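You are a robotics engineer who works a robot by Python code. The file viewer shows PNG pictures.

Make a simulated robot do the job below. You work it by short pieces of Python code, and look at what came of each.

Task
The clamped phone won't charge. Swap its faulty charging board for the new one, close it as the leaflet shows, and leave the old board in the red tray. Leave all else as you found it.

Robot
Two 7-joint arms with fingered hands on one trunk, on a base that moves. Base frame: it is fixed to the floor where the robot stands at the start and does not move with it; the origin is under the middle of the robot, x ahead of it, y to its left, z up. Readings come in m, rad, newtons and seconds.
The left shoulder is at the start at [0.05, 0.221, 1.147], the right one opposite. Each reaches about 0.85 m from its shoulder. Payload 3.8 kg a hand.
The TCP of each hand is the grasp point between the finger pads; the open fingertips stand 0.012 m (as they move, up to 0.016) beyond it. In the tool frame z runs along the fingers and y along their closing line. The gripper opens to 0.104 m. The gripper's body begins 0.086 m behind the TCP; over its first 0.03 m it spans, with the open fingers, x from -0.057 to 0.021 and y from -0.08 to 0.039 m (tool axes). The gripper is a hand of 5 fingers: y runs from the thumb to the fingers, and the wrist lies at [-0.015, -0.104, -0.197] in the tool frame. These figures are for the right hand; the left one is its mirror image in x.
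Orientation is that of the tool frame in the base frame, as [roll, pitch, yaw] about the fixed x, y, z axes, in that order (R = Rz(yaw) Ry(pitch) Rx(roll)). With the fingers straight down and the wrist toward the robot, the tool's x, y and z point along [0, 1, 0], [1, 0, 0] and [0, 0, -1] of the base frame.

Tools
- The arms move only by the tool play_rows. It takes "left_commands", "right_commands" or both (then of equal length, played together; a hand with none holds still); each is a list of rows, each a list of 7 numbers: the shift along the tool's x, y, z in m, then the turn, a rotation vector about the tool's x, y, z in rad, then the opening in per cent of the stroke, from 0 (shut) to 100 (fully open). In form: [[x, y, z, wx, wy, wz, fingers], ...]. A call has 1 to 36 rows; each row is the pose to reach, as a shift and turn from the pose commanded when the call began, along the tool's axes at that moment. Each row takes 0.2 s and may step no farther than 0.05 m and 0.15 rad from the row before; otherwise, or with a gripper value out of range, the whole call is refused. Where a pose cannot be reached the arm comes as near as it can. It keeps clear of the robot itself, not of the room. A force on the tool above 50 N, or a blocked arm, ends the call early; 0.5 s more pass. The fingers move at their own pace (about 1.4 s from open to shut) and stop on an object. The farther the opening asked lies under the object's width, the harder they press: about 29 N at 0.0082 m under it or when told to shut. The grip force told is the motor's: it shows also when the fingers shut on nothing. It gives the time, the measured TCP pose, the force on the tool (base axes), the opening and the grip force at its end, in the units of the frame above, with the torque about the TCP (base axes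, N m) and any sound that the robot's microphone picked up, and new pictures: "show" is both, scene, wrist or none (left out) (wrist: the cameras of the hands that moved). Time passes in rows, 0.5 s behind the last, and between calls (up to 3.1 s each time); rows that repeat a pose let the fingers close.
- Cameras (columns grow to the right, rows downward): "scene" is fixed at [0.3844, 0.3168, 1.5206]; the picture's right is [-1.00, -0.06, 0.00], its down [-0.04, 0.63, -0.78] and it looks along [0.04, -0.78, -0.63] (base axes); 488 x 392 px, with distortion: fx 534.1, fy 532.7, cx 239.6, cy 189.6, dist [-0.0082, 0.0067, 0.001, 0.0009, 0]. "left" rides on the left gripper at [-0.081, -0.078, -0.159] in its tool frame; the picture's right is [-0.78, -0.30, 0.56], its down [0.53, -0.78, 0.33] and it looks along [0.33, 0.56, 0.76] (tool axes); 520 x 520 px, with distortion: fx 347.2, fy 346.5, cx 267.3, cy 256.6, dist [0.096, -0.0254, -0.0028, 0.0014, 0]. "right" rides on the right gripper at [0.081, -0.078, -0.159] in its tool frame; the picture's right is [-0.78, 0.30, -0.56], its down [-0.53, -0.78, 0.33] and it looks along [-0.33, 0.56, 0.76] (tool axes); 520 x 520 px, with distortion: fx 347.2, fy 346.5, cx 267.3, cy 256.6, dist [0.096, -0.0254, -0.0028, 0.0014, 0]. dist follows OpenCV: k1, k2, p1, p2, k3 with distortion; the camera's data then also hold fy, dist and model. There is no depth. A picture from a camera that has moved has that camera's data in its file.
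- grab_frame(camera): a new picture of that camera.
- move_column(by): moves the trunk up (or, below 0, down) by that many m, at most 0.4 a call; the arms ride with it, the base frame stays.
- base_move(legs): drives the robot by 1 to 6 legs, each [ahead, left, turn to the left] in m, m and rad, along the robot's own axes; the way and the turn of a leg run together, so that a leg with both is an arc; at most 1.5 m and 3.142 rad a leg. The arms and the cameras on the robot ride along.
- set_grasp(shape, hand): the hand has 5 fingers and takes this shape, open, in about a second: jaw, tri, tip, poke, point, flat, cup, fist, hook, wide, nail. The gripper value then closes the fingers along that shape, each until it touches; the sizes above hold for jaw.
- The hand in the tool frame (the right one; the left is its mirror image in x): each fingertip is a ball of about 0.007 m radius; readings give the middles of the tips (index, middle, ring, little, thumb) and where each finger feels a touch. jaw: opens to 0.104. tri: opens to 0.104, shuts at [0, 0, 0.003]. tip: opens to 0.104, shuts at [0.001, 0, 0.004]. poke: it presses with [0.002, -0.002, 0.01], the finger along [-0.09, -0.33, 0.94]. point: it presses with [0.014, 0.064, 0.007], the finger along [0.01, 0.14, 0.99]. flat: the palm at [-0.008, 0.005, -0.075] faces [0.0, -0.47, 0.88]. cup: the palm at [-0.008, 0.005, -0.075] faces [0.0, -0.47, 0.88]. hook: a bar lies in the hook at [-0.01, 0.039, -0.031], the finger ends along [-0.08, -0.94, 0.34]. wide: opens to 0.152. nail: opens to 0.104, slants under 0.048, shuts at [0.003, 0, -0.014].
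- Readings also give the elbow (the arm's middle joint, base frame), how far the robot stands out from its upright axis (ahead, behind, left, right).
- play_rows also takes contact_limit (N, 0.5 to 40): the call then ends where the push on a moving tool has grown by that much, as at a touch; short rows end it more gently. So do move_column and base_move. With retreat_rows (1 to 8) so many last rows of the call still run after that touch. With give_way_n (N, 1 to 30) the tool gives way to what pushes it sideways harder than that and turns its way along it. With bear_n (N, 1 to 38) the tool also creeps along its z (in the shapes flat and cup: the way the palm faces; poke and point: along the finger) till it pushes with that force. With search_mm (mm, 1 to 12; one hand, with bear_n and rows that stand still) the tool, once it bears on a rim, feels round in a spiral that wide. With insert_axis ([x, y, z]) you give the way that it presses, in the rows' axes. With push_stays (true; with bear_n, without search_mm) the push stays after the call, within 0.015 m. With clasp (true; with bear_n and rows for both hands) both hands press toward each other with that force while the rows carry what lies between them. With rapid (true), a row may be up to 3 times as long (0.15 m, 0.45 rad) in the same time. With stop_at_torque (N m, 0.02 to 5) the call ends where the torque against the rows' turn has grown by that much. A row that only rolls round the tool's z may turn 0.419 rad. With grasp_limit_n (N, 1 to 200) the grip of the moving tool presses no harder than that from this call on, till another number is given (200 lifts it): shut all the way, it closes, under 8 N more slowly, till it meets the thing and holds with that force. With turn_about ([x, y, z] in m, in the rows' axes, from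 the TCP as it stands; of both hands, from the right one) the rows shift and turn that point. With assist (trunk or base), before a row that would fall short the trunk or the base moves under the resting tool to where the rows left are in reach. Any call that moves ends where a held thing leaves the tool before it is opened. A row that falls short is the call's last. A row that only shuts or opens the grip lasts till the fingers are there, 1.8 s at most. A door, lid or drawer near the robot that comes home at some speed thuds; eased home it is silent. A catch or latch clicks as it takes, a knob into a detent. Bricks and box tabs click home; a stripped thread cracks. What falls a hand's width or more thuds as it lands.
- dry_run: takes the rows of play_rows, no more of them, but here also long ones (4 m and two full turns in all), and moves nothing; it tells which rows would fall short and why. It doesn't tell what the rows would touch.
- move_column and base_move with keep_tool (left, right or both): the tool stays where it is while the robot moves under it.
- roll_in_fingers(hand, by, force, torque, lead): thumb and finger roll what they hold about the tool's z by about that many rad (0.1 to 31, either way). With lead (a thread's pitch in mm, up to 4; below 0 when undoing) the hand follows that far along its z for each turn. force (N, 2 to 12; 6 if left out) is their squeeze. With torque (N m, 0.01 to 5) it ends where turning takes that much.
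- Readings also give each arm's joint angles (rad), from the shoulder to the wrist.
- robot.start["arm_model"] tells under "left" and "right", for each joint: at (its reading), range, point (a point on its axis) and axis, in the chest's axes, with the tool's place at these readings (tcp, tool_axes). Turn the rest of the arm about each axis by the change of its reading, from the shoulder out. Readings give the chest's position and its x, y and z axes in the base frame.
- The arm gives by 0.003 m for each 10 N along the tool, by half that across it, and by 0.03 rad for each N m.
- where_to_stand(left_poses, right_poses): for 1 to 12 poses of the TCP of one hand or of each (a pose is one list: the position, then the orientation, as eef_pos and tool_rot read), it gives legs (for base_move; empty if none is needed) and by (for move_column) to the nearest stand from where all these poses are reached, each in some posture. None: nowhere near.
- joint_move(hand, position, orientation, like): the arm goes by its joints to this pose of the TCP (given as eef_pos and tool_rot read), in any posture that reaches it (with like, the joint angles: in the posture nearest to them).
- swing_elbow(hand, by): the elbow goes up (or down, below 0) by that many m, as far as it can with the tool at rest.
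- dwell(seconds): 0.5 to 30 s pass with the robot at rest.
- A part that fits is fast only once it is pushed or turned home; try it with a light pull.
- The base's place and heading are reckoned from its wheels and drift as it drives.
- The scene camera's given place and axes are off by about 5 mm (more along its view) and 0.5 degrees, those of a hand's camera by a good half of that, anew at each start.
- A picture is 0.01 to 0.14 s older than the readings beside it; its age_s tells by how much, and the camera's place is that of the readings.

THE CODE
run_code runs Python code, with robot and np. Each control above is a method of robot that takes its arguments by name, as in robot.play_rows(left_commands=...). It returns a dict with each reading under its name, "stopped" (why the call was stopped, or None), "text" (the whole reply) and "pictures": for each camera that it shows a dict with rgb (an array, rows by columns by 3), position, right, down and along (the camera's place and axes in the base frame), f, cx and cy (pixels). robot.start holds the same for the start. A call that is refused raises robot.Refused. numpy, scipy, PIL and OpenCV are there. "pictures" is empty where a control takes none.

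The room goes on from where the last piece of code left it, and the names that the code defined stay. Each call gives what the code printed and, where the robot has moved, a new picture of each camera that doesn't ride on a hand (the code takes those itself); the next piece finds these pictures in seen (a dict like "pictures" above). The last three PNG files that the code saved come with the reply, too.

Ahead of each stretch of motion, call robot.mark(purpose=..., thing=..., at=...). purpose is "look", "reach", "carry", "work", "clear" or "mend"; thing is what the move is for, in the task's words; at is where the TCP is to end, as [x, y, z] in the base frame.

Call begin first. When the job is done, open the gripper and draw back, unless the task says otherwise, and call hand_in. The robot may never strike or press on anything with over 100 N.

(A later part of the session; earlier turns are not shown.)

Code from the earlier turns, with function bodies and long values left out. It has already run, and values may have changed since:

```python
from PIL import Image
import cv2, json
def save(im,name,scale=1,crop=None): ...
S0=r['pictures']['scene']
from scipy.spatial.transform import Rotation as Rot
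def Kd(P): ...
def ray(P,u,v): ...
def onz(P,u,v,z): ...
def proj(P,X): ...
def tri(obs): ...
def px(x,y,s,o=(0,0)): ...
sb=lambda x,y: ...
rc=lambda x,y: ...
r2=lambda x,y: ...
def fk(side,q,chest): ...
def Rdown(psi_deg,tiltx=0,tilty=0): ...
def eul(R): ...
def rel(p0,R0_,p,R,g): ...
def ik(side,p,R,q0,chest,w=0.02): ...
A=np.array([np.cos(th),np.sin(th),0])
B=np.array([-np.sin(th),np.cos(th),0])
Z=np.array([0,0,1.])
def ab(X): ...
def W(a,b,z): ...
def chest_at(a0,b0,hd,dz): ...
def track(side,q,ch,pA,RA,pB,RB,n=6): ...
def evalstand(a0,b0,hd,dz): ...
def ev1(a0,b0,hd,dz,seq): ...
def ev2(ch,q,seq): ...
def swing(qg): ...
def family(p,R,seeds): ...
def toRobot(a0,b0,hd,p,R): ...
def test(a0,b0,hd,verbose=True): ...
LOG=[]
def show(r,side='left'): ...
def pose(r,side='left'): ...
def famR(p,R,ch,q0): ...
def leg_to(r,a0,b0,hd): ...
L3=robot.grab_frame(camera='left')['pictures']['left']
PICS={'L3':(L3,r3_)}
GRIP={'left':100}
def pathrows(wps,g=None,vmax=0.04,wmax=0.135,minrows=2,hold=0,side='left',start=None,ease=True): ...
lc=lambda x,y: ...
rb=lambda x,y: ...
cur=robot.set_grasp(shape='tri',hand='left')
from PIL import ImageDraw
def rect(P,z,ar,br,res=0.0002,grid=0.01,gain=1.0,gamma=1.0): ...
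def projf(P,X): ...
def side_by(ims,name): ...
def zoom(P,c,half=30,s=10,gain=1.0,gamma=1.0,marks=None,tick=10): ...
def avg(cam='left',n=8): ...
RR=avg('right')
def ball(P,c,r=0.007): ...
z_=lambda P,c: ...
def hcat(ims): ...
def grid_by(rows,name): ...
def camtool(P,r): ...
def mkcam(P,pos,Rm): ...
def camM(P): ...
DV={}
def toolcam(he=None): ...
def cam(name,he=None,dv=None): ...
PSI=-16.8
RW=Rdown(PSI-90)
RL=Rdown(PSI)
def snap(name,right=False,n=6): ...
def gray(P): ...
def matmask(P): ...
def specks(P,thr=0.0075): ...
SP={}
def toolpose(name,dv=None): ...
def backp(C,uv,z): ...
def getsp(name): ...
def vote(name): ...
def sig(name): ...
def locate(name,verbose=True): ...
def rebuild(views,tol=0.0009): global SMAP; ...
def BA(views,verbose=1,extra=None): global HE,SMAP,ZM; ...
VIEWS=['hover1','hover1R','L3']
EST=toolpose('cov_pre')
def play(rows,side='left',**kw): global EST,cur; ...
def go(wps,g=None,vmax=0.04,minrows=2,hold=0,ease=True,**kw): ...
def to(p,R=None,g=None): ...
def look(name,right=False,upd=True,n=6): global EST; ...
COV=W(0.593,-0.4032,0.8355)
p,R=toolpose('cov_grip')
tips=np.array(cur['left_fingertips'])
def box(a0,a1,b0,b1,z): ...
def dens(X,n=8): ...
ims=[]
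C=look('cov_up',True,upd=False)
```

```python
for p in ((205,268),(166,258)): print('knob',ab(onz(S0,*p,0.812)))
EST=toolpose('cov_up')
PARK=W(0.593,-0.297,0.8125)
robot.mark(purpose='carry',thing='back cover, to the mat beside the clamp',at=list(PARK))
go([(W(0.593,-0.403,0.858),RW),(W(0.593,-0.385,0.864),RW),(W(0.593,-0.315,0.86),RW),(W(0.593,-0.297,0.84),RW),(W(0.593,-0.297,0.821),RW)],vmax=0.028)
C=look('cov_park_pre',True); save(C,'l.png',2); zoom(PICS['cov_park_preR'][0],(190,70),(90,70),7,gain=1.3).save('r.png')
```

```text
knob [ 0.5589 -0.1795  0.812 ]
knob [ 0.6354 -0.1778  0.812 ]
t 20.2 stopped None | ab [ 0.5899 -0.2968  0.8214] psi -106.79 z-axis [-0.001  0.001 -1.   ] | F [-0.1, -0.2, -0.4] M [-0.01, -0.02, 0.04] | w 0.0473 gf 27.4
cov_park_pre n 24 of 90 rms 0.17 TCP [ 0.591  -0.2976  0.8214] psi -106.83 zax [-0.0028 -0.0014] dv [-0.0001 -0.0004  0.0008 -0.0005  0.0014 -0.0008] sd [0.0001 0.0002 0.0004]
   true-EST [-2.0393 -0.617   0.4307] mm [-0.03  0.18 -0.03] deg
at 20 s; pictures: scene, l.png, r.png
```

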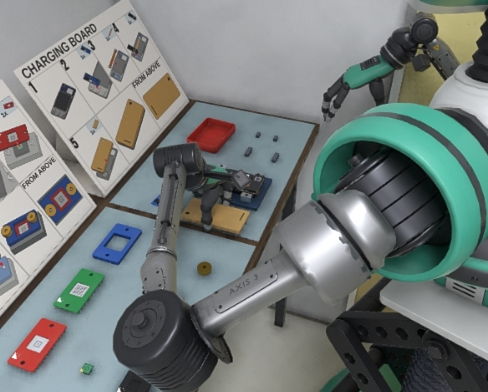

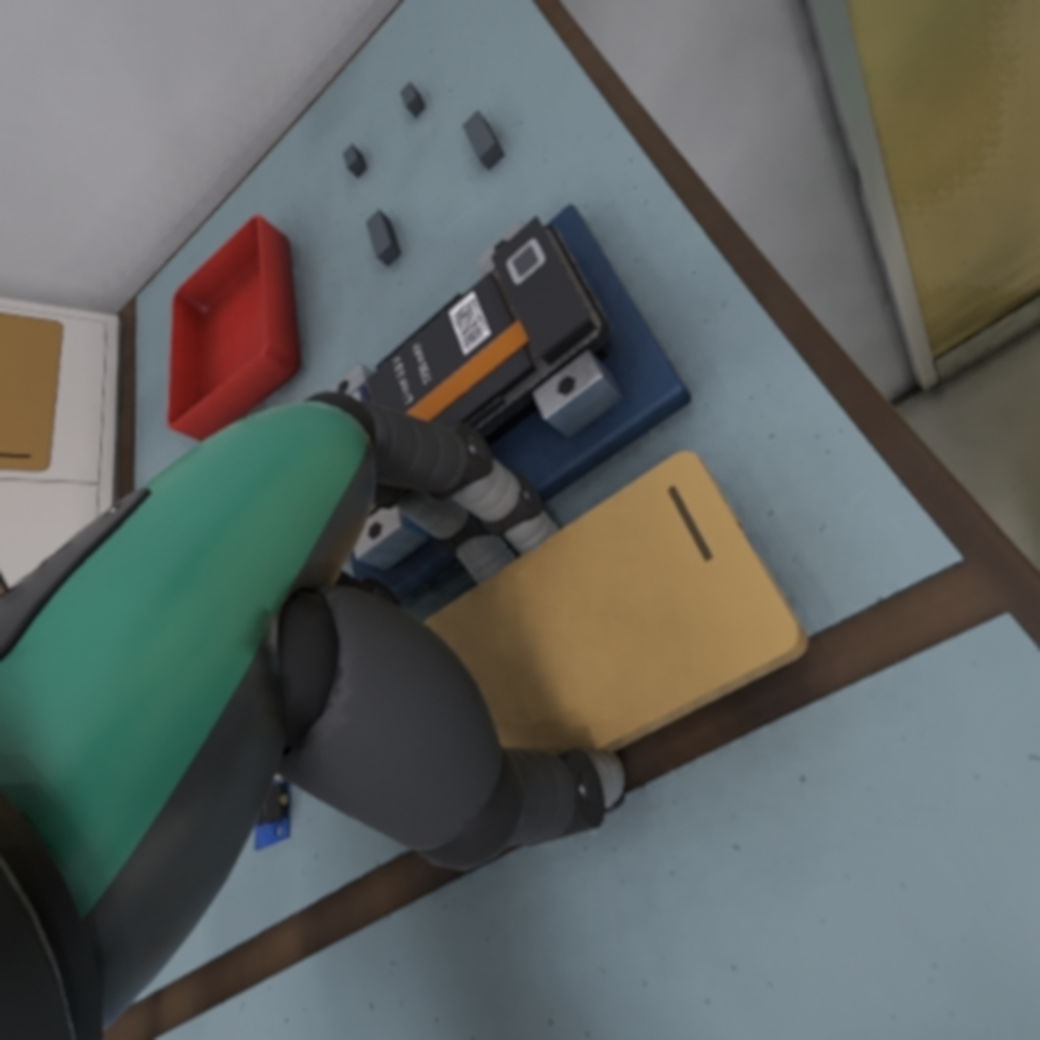

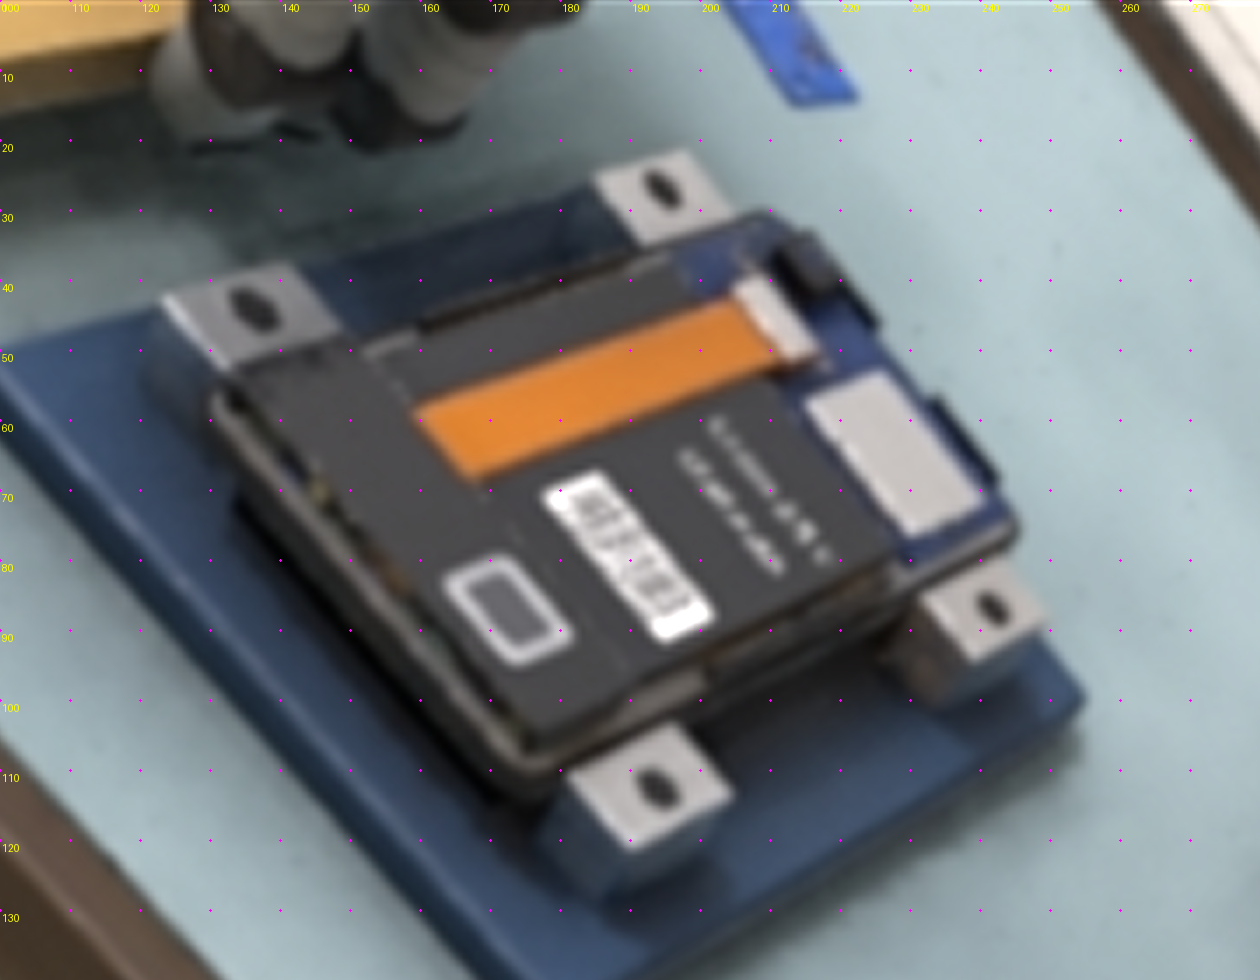

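```python
r=play([to(W(0.592,-0.2985,z),RW) for z in (0.818,0.8155,0.8135,0.812,0.8105,0.809)],contact_limit=3)
print(cur['left_fingertips'],cur.get('left_touch'))
C=look('cov_park',True,upd=False); zoom(C,(330,320),(110,110),5).save('l.png'); zoom(PICS['cov_parkR'][0],(110,30),(60,30),10,gain=1.3).save('r.png')
```

```text
t 21.6 stopped stopped in row 5 (left hand): the force on the tool changed by as much as was asked; the commanded pose now lies on the row's line, as far along as the tool got | ab [ 0.5935 -0.2985  0.8142] psi -106.79 z-axis [ 0.    -0.004 -1.   ] | F [-0.7, 0.5, 1.5] M [-0.06, -0.02, -0.01] | w 0.0468 gf 27.1
    ["stopped in row 5 (left hand): the force on the tool changed by as much as was asked; the commanded pose now lies on the row's line, as far along as the tool got"]
[[-0.008, 0.0332, 0.0049], [0.0076, 0.0334, 0.0045], [0.0254, -0.0041, -0.0652], [0.0377, -0.0057, -0.0694], [-0.0003, -0.0355, 0.0031]] [[-0.0075, 0.0288, 0.0042], [0.0078, 0.0289, 0.0051], None, None, [0.0007, -0.0309, 0.0031]]
cov_park n 24 of 94 rms 0.19 TCP [ 0.5931 -0.2985  0.8149] psi -106.77 zax [-0.0011 -0.0053] dv [-0.0002  0.0001  0.0006 -0.0009  0.0004  0.0005] sd [0.0001 0.0002 0.0003]
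   true-EST [-0.3971 -0.0445  0.6927] mm [-0.08  0.09  0.02] deg
at 22 s; pictures: scene, l.png, r.png
```

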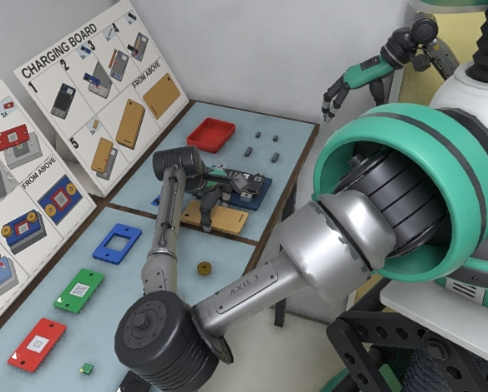

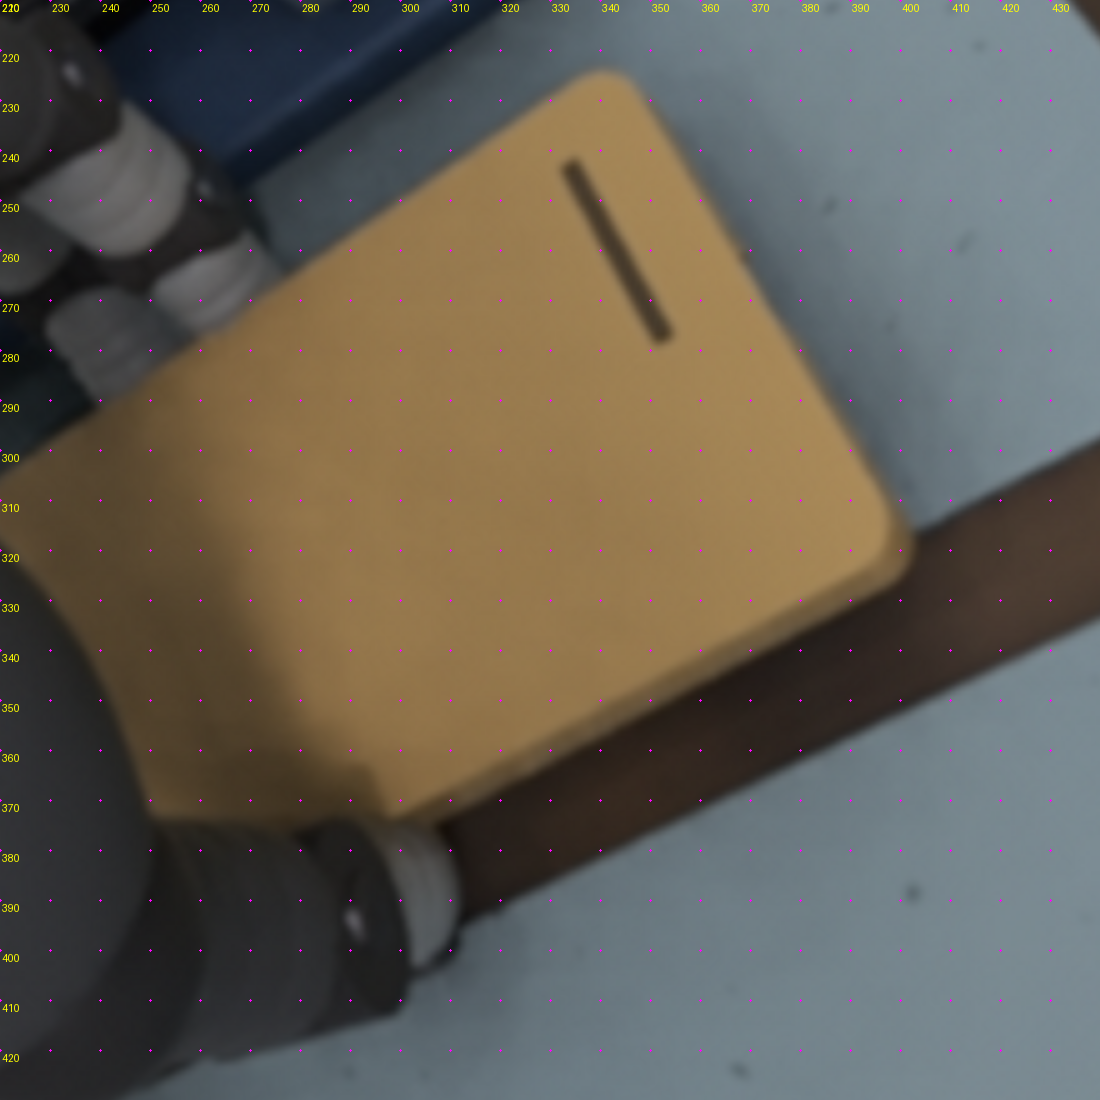

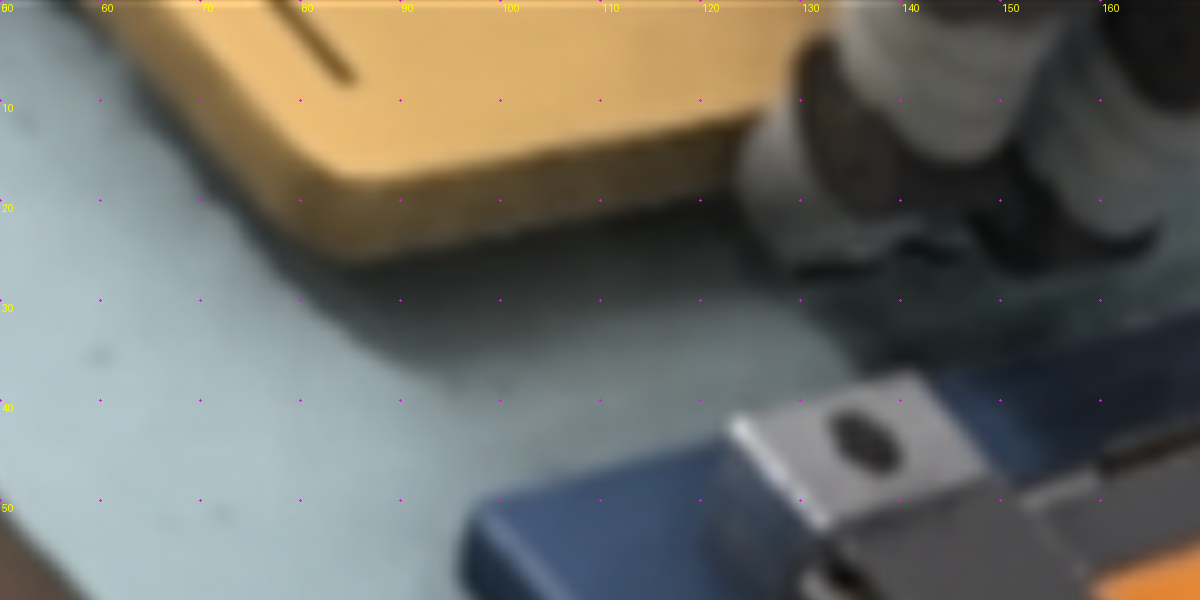

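```python
EST=toolpose('cov_park'); p=EST[0].copy()
robot.mark(purpose='clear',thing='back cover, left on the mat',at=list(p+0.035*Z))
r=play([to(p,RW,55),to(p,RW,60),to(p,RW,65),to(p+0.003*Z,RW,67),to(p+0.015*Z,RW,67),to(p+0.03*Z,RW,67),to(p+0.035*Z,RW,67)])
C=look('cov_left',True); save(C,'l.png',2)
VIEWS+=['cov_park_pre','cov_left','cov_leftR']; print(rebuild(VIEWS)); BA(VIEWS)
hcat([rect(cam(k),0.833,(0.515,0.665),(-0.45,-0.355),0.0002,gain=1.4,gamma=0.7) for k in ('cov_park_pre','cov_left','cov_leftR')]).save('a.png')
```

```text
t 23.7 stopped None | ab [ 0.5945 -0.2987  0.8502] psi -106.79 z-axis [ 0.005  0.009 -1.   ] | F [0.0, 0.0, -0.9] M [-0.02, 0.0, 0.0] | w 0.0696 gf 0.1
cov_left n 22 of 88 rms 0.10 TCP [ 0.5947 -0.2989  0.8505] psi -106.78 zax [0.005  0.0062] dv [-0.     -0.0002  0.0003 -0.0009  0.0002 -0.0008] sd [0.0001 0.0002 0.0003]
   true-EST [ 1.6111 -0.3546  0.6115] mm [ 0.26 -0.38  0.02] deg
135
rms 0.41 HE [-0.0016 -0.0004  0.0002 -0.0046  0.0002  0.0024] sd [0.0004 0.0004 0.0006 0.0009 0.001  0.002  0.0007] ZM 0.8014 specks 135
at 24 s; pictures: scene, l.png, a.png
```

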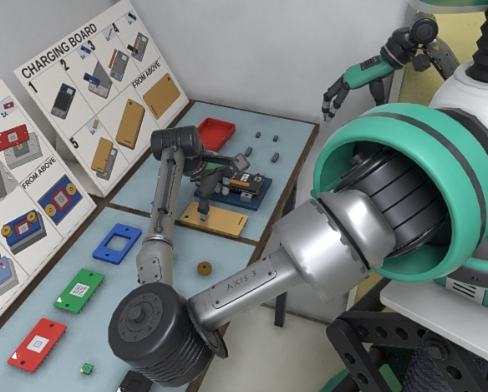

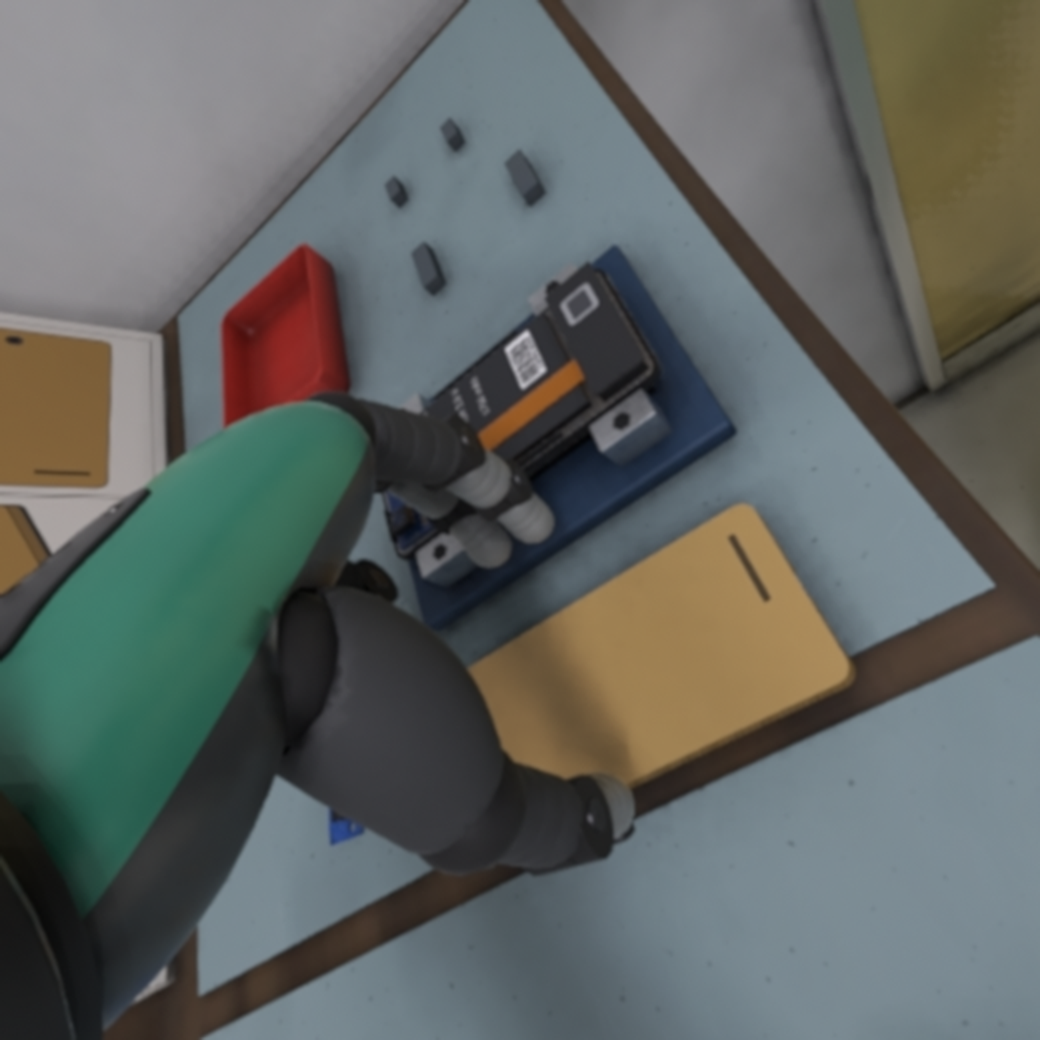

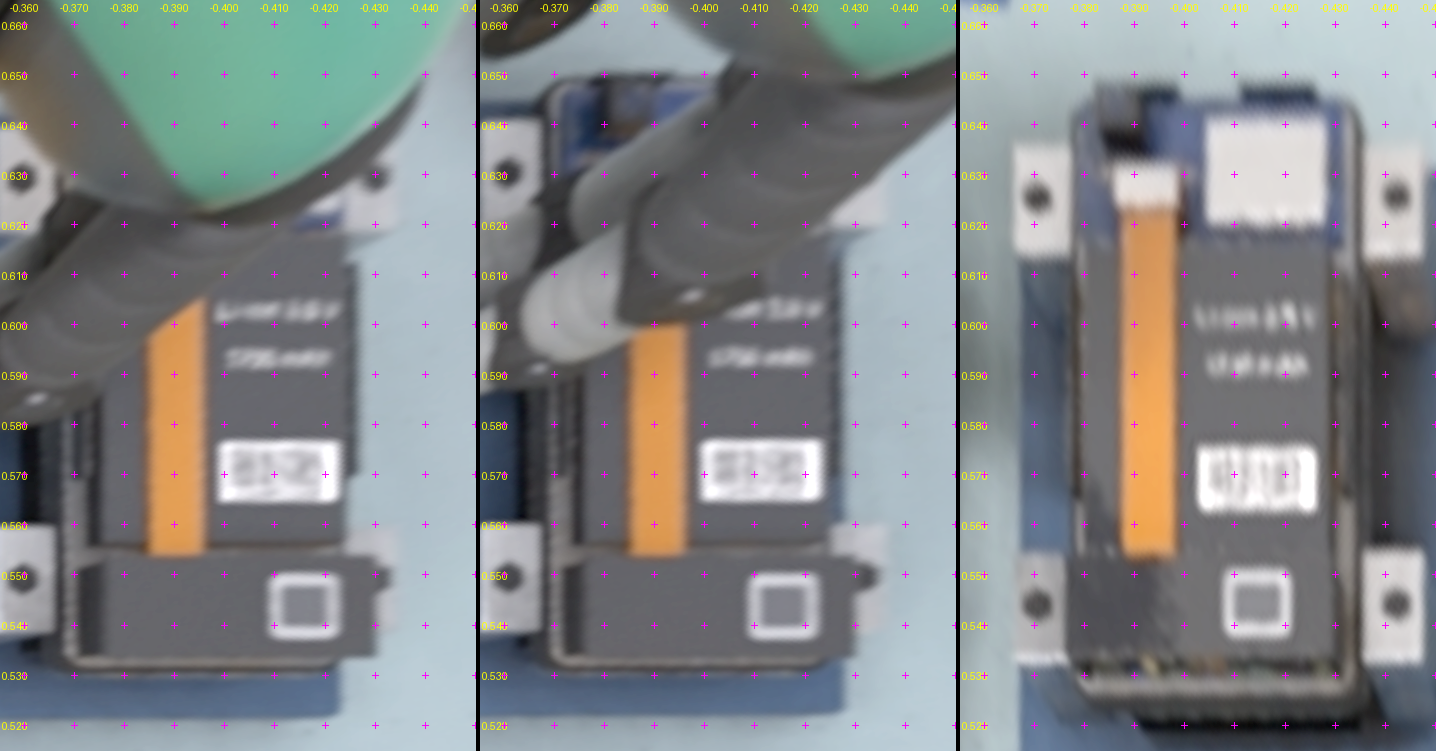

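```python
EST=toolpose('cov_left')
robot.mark(purpose='reach',thing='loudspeaker over the charging board',at=list(W(0.544,-0.405,0.825)))
cur=robot.set_grasp(shape='nail',hand='left'); GRIP['left']=100; print(cur['left_fingertips'],cur['left_grip_width'])
go([(W(0.585,-0.32,0.862),Rdown(PSI-72)),(W(0.544,-0.405,0.852),RL)],g=30)
print(cur['left_fingertips'],cur['left_joint angles'])
C=look('spk_hover',True); save(C,'l.png',2); zoom(PICS['spk_hoverR'][0],(190,70),(90,70),7,gain=1.3).save('r.png')
```

```text
[[0.0, 0.0549, 0.0033], [0.0091, -0.0024, -0.0451], [0.0246, -0.0073, -0.055], [0.0366, -0.0076, -0.0614], [0.0002, -0.0584, 0.0024]] 0.0952
t 27.7 stopped None | ab [ 0.5438 -0.4049  0.851 ] psi -16.55 z-axis [-0.001 -0.005 -1.   ] | F [0.5, 1.1, 0.2] M [-0.02, 0.03, 0.01] | w 0.032 gf 0.0
[[-0.0019, 0.0228, -0.0136], [0.0095, -0.0043, -0.0472], [0.0246, -0.0073, -0.055], [0.0362, -0.008, -0.0614], [-0.0023, -0.0238, -0.0152]] [0.899, 0.297, -1.133, 1.99, 0.168, -2.007, 1.515]
spk_hover n 31 of 99 rms 0.19 TCP [ 0.5442 -0.4053  0.8506] psi -16.43 zax [ 0.0007 -0.0054] dv [-0.     -0.0004  0.0003  0.0001 -0.0003  0.0013] sd [0.0001 0.0001 0.0001]
   true-EST [ 0.1705 -0.3483 -1.4266] mm [-0.31  0.05  0.37] deg
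at 28 s; pictures: scene, l.png, r.png
```

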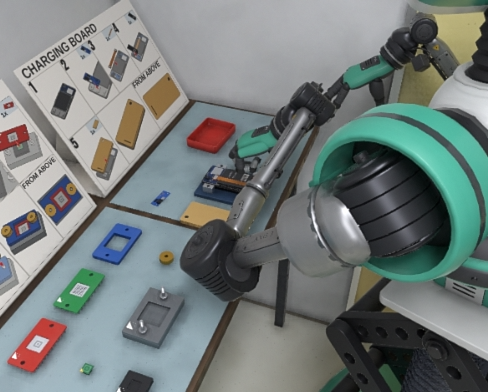

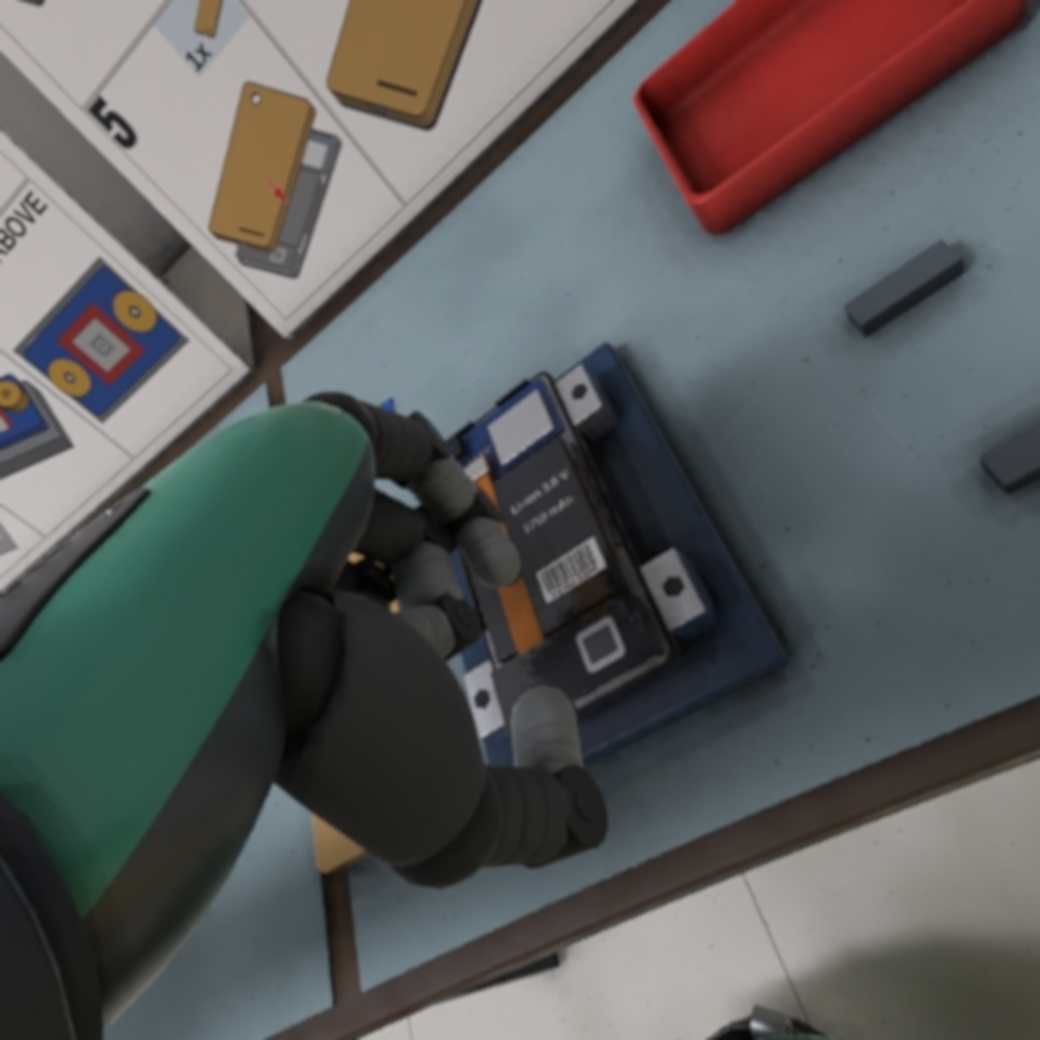

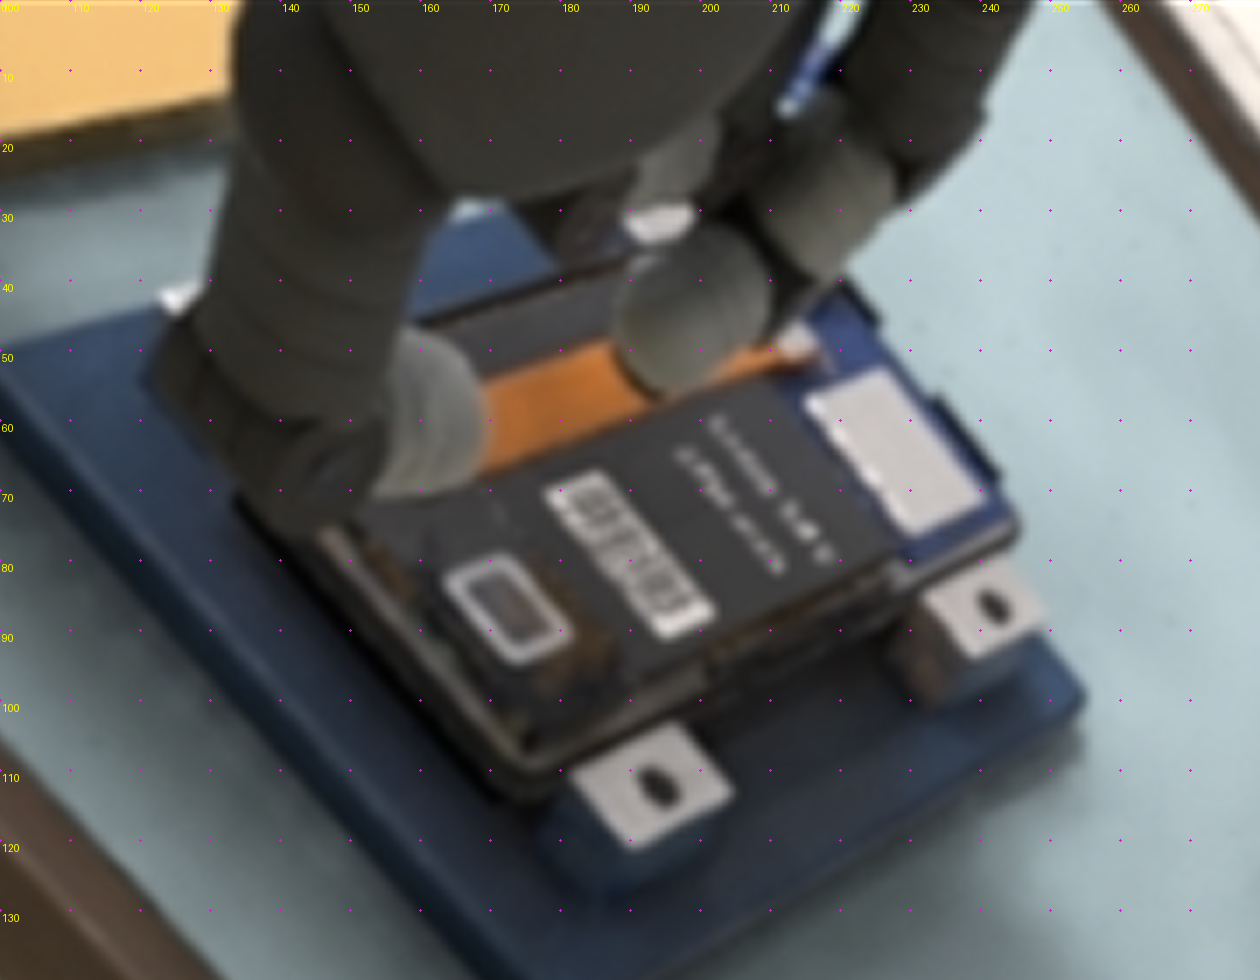

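```python
VIEWS+=['spk_hover']; print(rebuild(VIEWS)); BA(VIEWS); locate('spk_hoverR')
p,R=toolpose('spk_hover'); tips=np.array(cur['left_fingertips']); C=cam('spk_hover'); CRr=cam('spk_hoverR')
mk=lambda C:[ball(C,p+R@tips[i]) for i in (0,4)]
grid_by([[zoom(C,(245,278),30,11,gain=2,gamma=0.8,marks=mk(C)),zoom(C,(275,365),30,11,gain=2,gamma=0.8,marks=mk(C))],[zoom(CRr,(198,46),22,15,gain=2,gamma=0.8,marks=mk(CRr)),zoom(CRr,(158,62),22,15,gain=2,gamma=0.8,marks=mk(CRr))]],'a.png')
zoom(C,(295,320),(60,55),11,gain=2.5,gamma=0.8).save('b.png')
zoom(cam('cov_left'),(300,175),(50,50),12,gain=2.2,gamma=0.8).save('c.png')
```

```text
164
rms 0.41 HE [-0.0017 -0.0005  0.0001 -0.0047  0.0003  0.0022] sd [0.0004 0.0004 0.0006 0.0008 0.0008 0.0019 0.0006] ZM 0.8015 specks 164
spk_hoverR n 14 dv [ 0.0038 -0.0019 -0.0009 -0.0046 -0.0017 -0.001 ]
at 28 s; pictures: a.png, b.png, c.png
```

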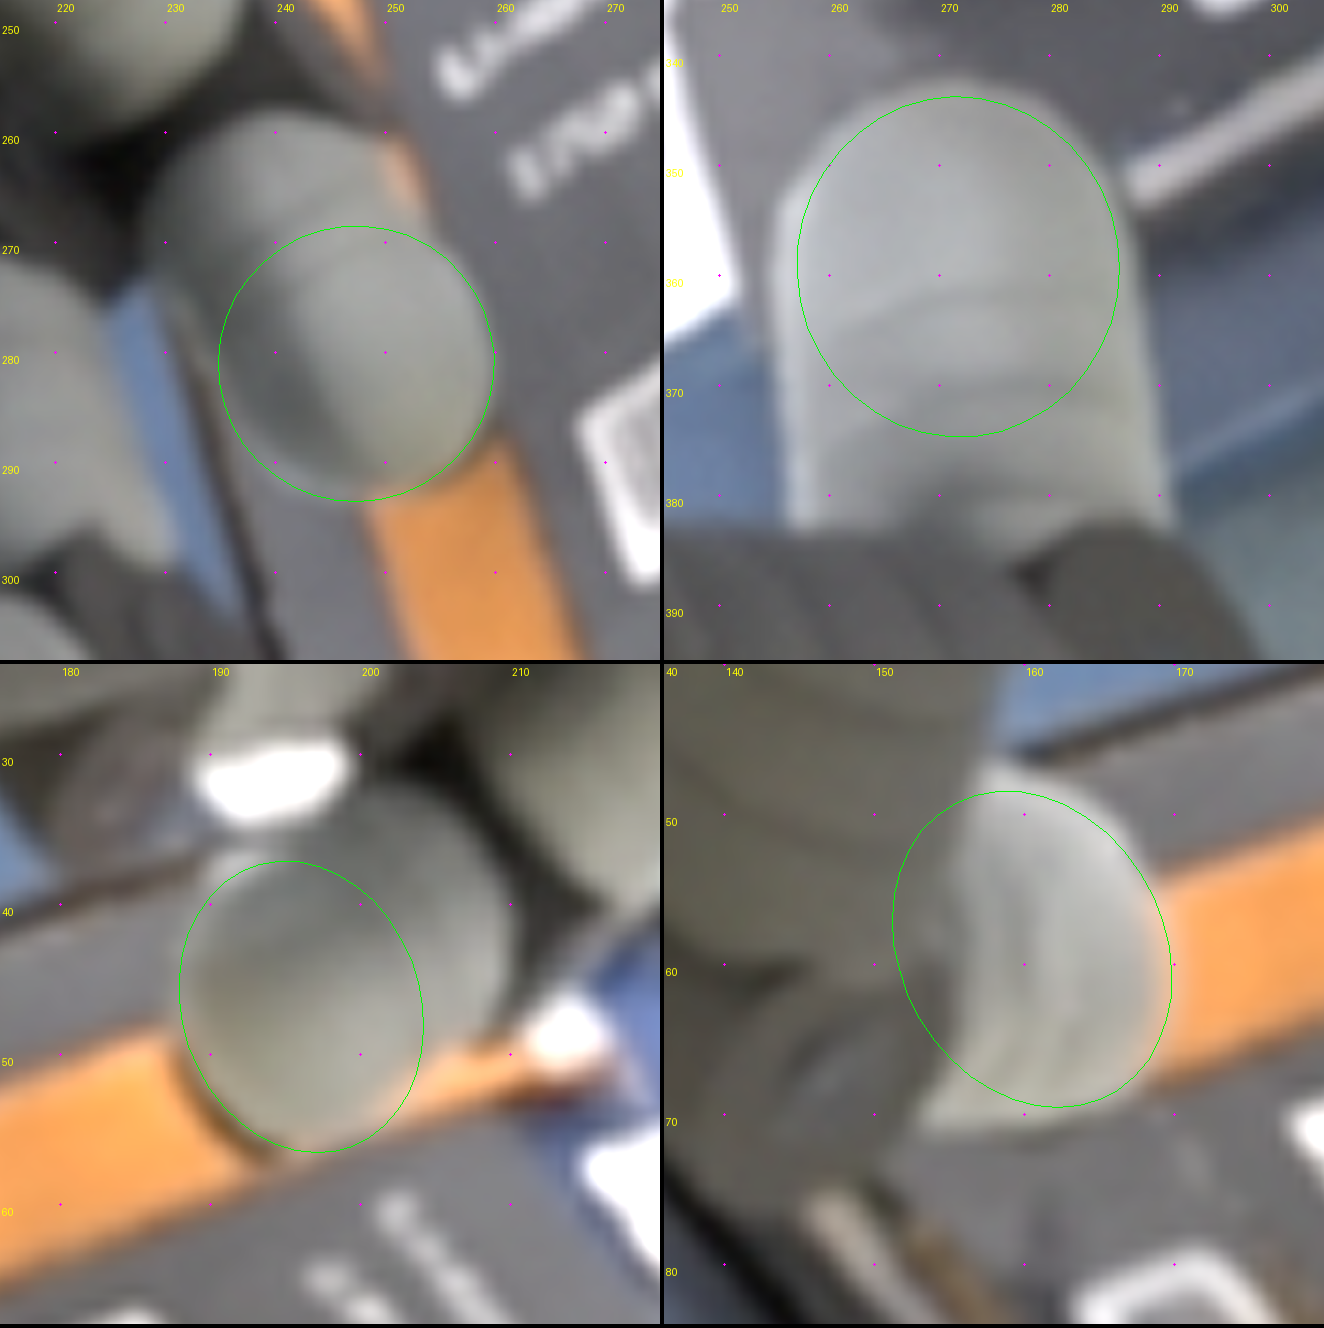

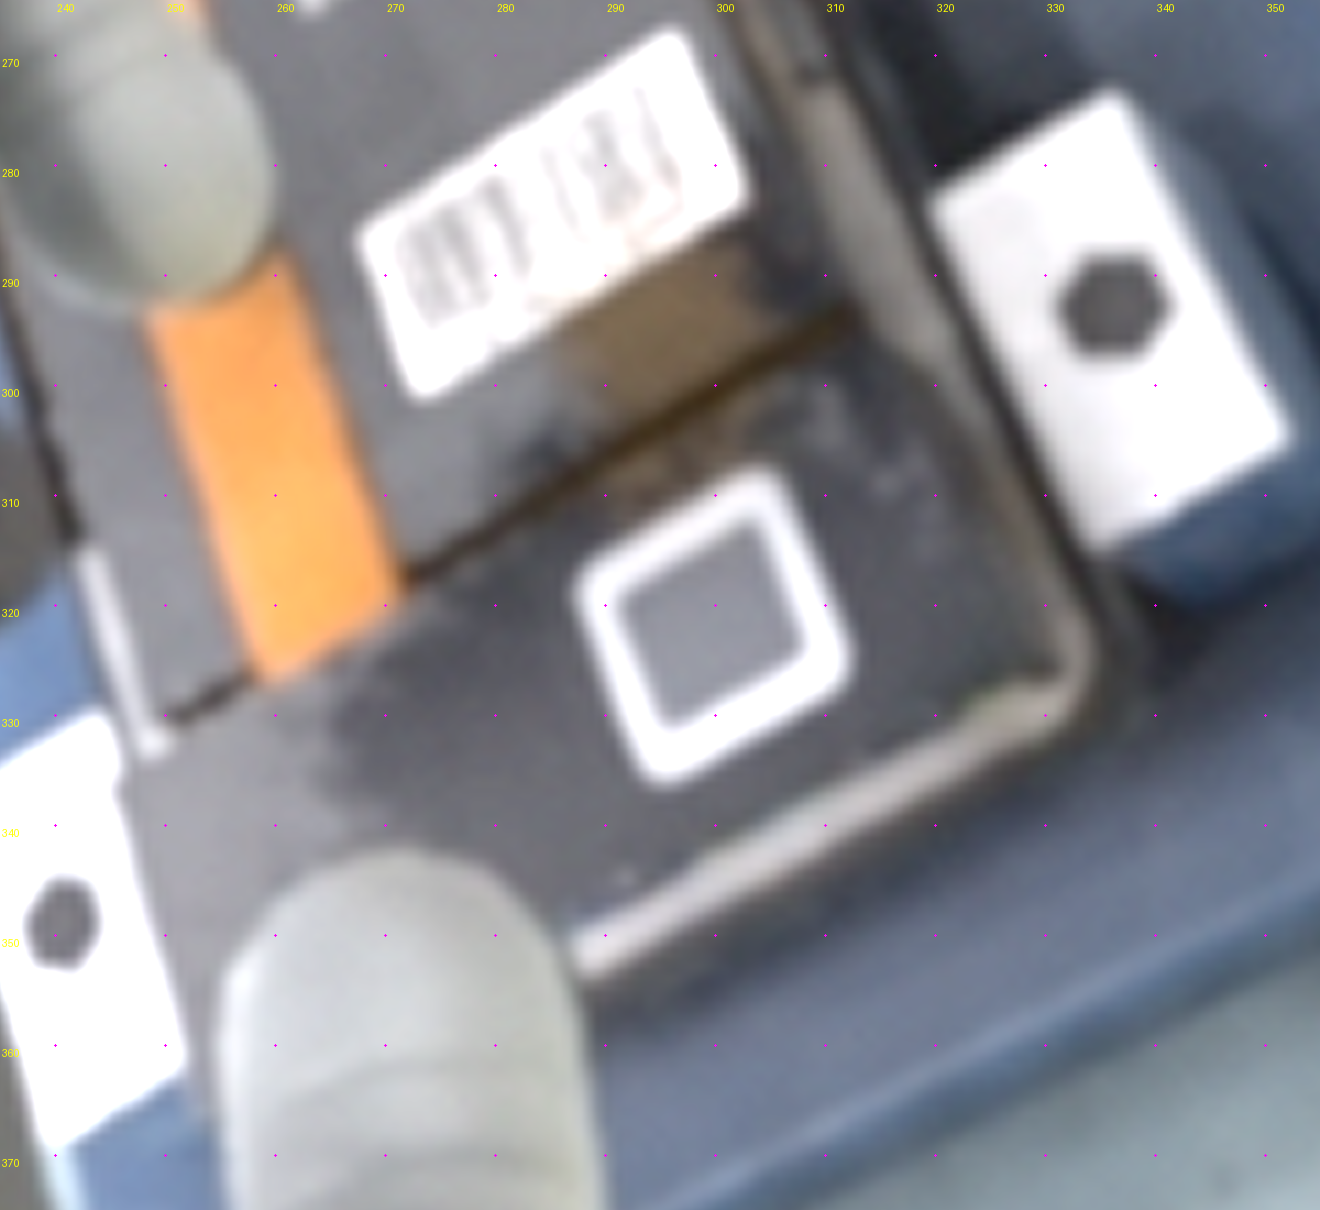

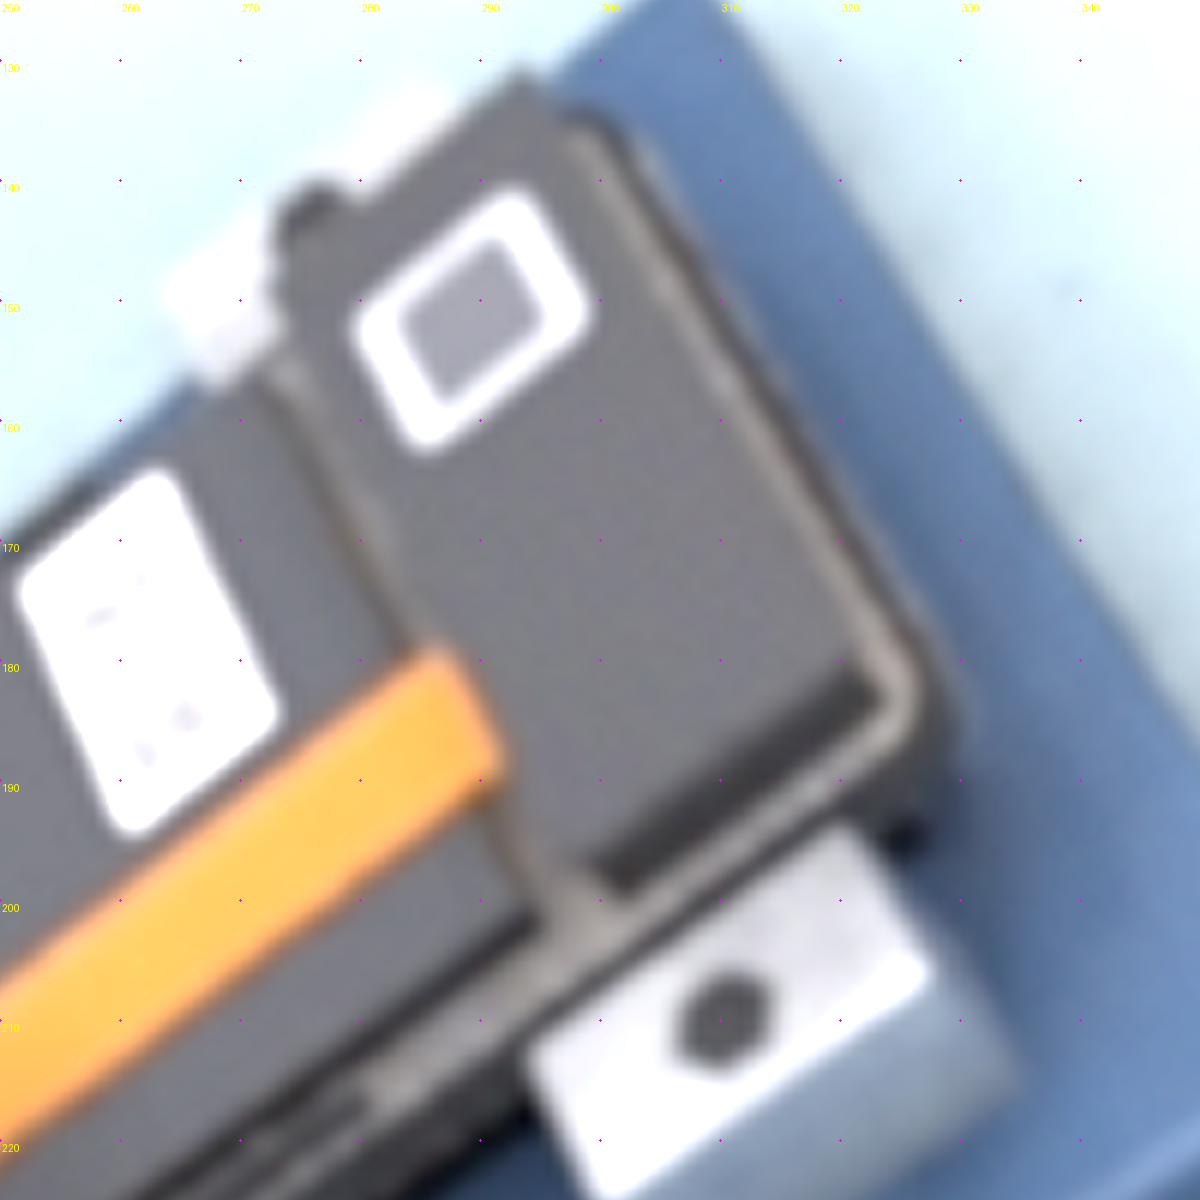

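```python
def patch(C,z,ar,br,res=0.0002,ch=None):
    aa=np.arange(ar[1],ar[0],-res); bb=np.arange(br[1],br[0],-res); Aa,Bb=np.meshgrid(aa,bb,indexing='ij')
    uv=projf(C,Aa.reshape(-1,1)*A+Bb.reshape(-1,1)*B+z*Z).reshape(len(aa),len(bb),2).astype(np.float32)
    im=C['f32'] if 'f32' in C else C['rgb'].astype(np.float32)
    o=cv2.remap(im,uv[...,0],uv[...,1],cv2.INTER_CUBIC)
    return o.mean(2) if ch is None else o@np.array(ch,np.float32)
def ncc(x,y): x=x-x.mean(); y=y-y.mean(); return (x*y).sum()/np.sqrt((x*x).sum()*(y*y).sum())
def sweep(v1,v2,ar,br,zr=(0.82,0.84),ch=None):
    zs=np.arange(zr[0],zr[1],0.0001); c1,c2=cam(v1),cam(v2)
    s=[ncc(patch(c1,z,ar,br,0.0003,ch),patch(c2,z,ar,br,0.0003,ch)) for z in zs]; i=int(np.argmax(s)); return round(zs[i],4),round(float(s[i]),3)
for n,ar,br,ch in (('label',(0.563,0.581),(-0.428,-0.3995),None),('square',(0.536,0.552),(-0.425,-0.407),None),('flex',(0.556,0.572),(-0.400,-0.383),(1,0,-1)),('screwNL',(0.546,0.556),(-0.370,-0.361),None),('rim',(0.558,0.572),(-0.379,-0.372),None)):
    print(n,[sweep('spk_hover',v,ar,br,ch=ch) for v in ('cov_left','cov_park_pre')],sweep('cov_left','cov_leftR',ar,br,ch=ch))
hcat([rect(cam(k),0.8335,(0.522,0.585),(-0.44,-0.365),0.00016,gain=2,gamma=0.8,grid=0.005) for k in ('cov_left','spk_hover','cov_leftR')]).save('a.png')
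```

```text
label [(np.float64(0.8311), 0.961), (np.float64(0.831), 0.946)] (np.float64(0.8311), 0.97)
square [(np.float64(0.8338), 0.966), (np.float64(0.8338), 0.965)] (np.float64(0.8339), 0.969)
flex [(np.float64(0.8316), 0.994), (np.float64(0.8316), 0.994)] (np.float64(0.8316), 0.984)
screwNL [(np.float64(0.8263), 0.929), (np.float64(0.8263), 0.927)] (np.float64(0.8264), 0.968)
rim [(np.float64(0.8268), 0.56), (np.float64(0.8268), 0.529)] (np.float64(0.8284), 0.43)
at 28 s; pictures: a.png
```

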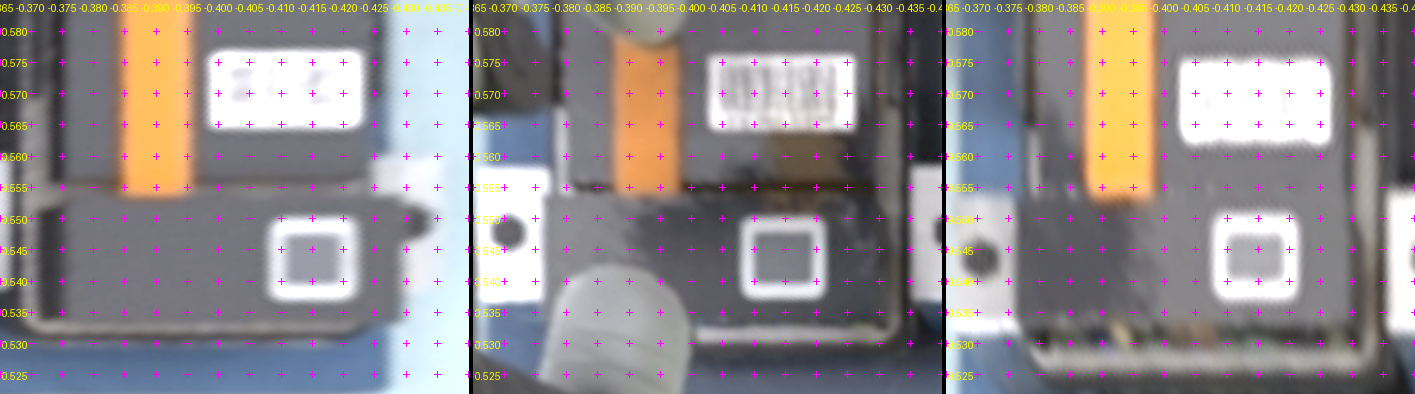

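```python
def vrect(C,a,br,zr,res=0.00006,gain=2,gamma=0.8,axis='a'):
    zz=np.arange(zr[1],zr[0],-res); bb=np.arange(br[1],br[0],-res); Zz,Bb=np.meshgrid(zz,bb,indexing='ij')
    X=(a*A+Bb.reshape(-1,1)*B if axis=='a' else a*B+Bb.reshape(-1,1)*A)+Zz.reshape(-1,1)*Z
    uv=projf(C,X).reshape(len(zz),len(bb),2).astype(np.float32); im=C['f32'] if 'f32' in C else C['rgb'].astype(np.float32)
    o=cv2.remap(im,uv[...,0],uv[...,1],cv2.INTER_CUBIC); I=Image.fromarray((255*np.clip(o/255*gain,0,1)**gamma).astype(np.uint8)); D=ImageDraw.Draw(I)
    for z in np.arange(np.ceil(zr[0]/0.002)*0.002,zr[1],0.002):
        y=(zr[1]-z)/res; D.text((2,y-5),'%.3f'%z,fill=(255,255,0))
        for b in np.arange(np.ceil(br[0]/0.005)*0.005,br[1],0.005):
            x=(br[1]-b)/res; D.line([x-3,y,x+3,y],fill=(255,0,255))
    for b in np.arange(np.ceil(br[0]/0.005)*0.005,br[1],0.005): D.text(((br[1]-b)/res-15,2),'%.3f'%b,fill=(255,255,0))
    return I
grid_by([[vrect(cam('cov_leftR'),0.5335,(-0.438,-0.368),(0.82,0.84),gain=2.5)],[vrect(cam('spk_hover'),0.5335,(-0.438,-0.368),(0.82,0.84),gain=2.5)],[vrect(cam('cov_park_pre'),-0.376,(0.525,0.595),(0.82,0.84),gain=2.5,axis='b')]],'a.png')
hcat([zoom(L3,(142,77),(24,16),15,gain=2.5),zoom(RR,(505,48),(16,22),15,gain=2.2)]).save('b.png')
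```

```text
at 28 s; pictures: a.png, b.png
```

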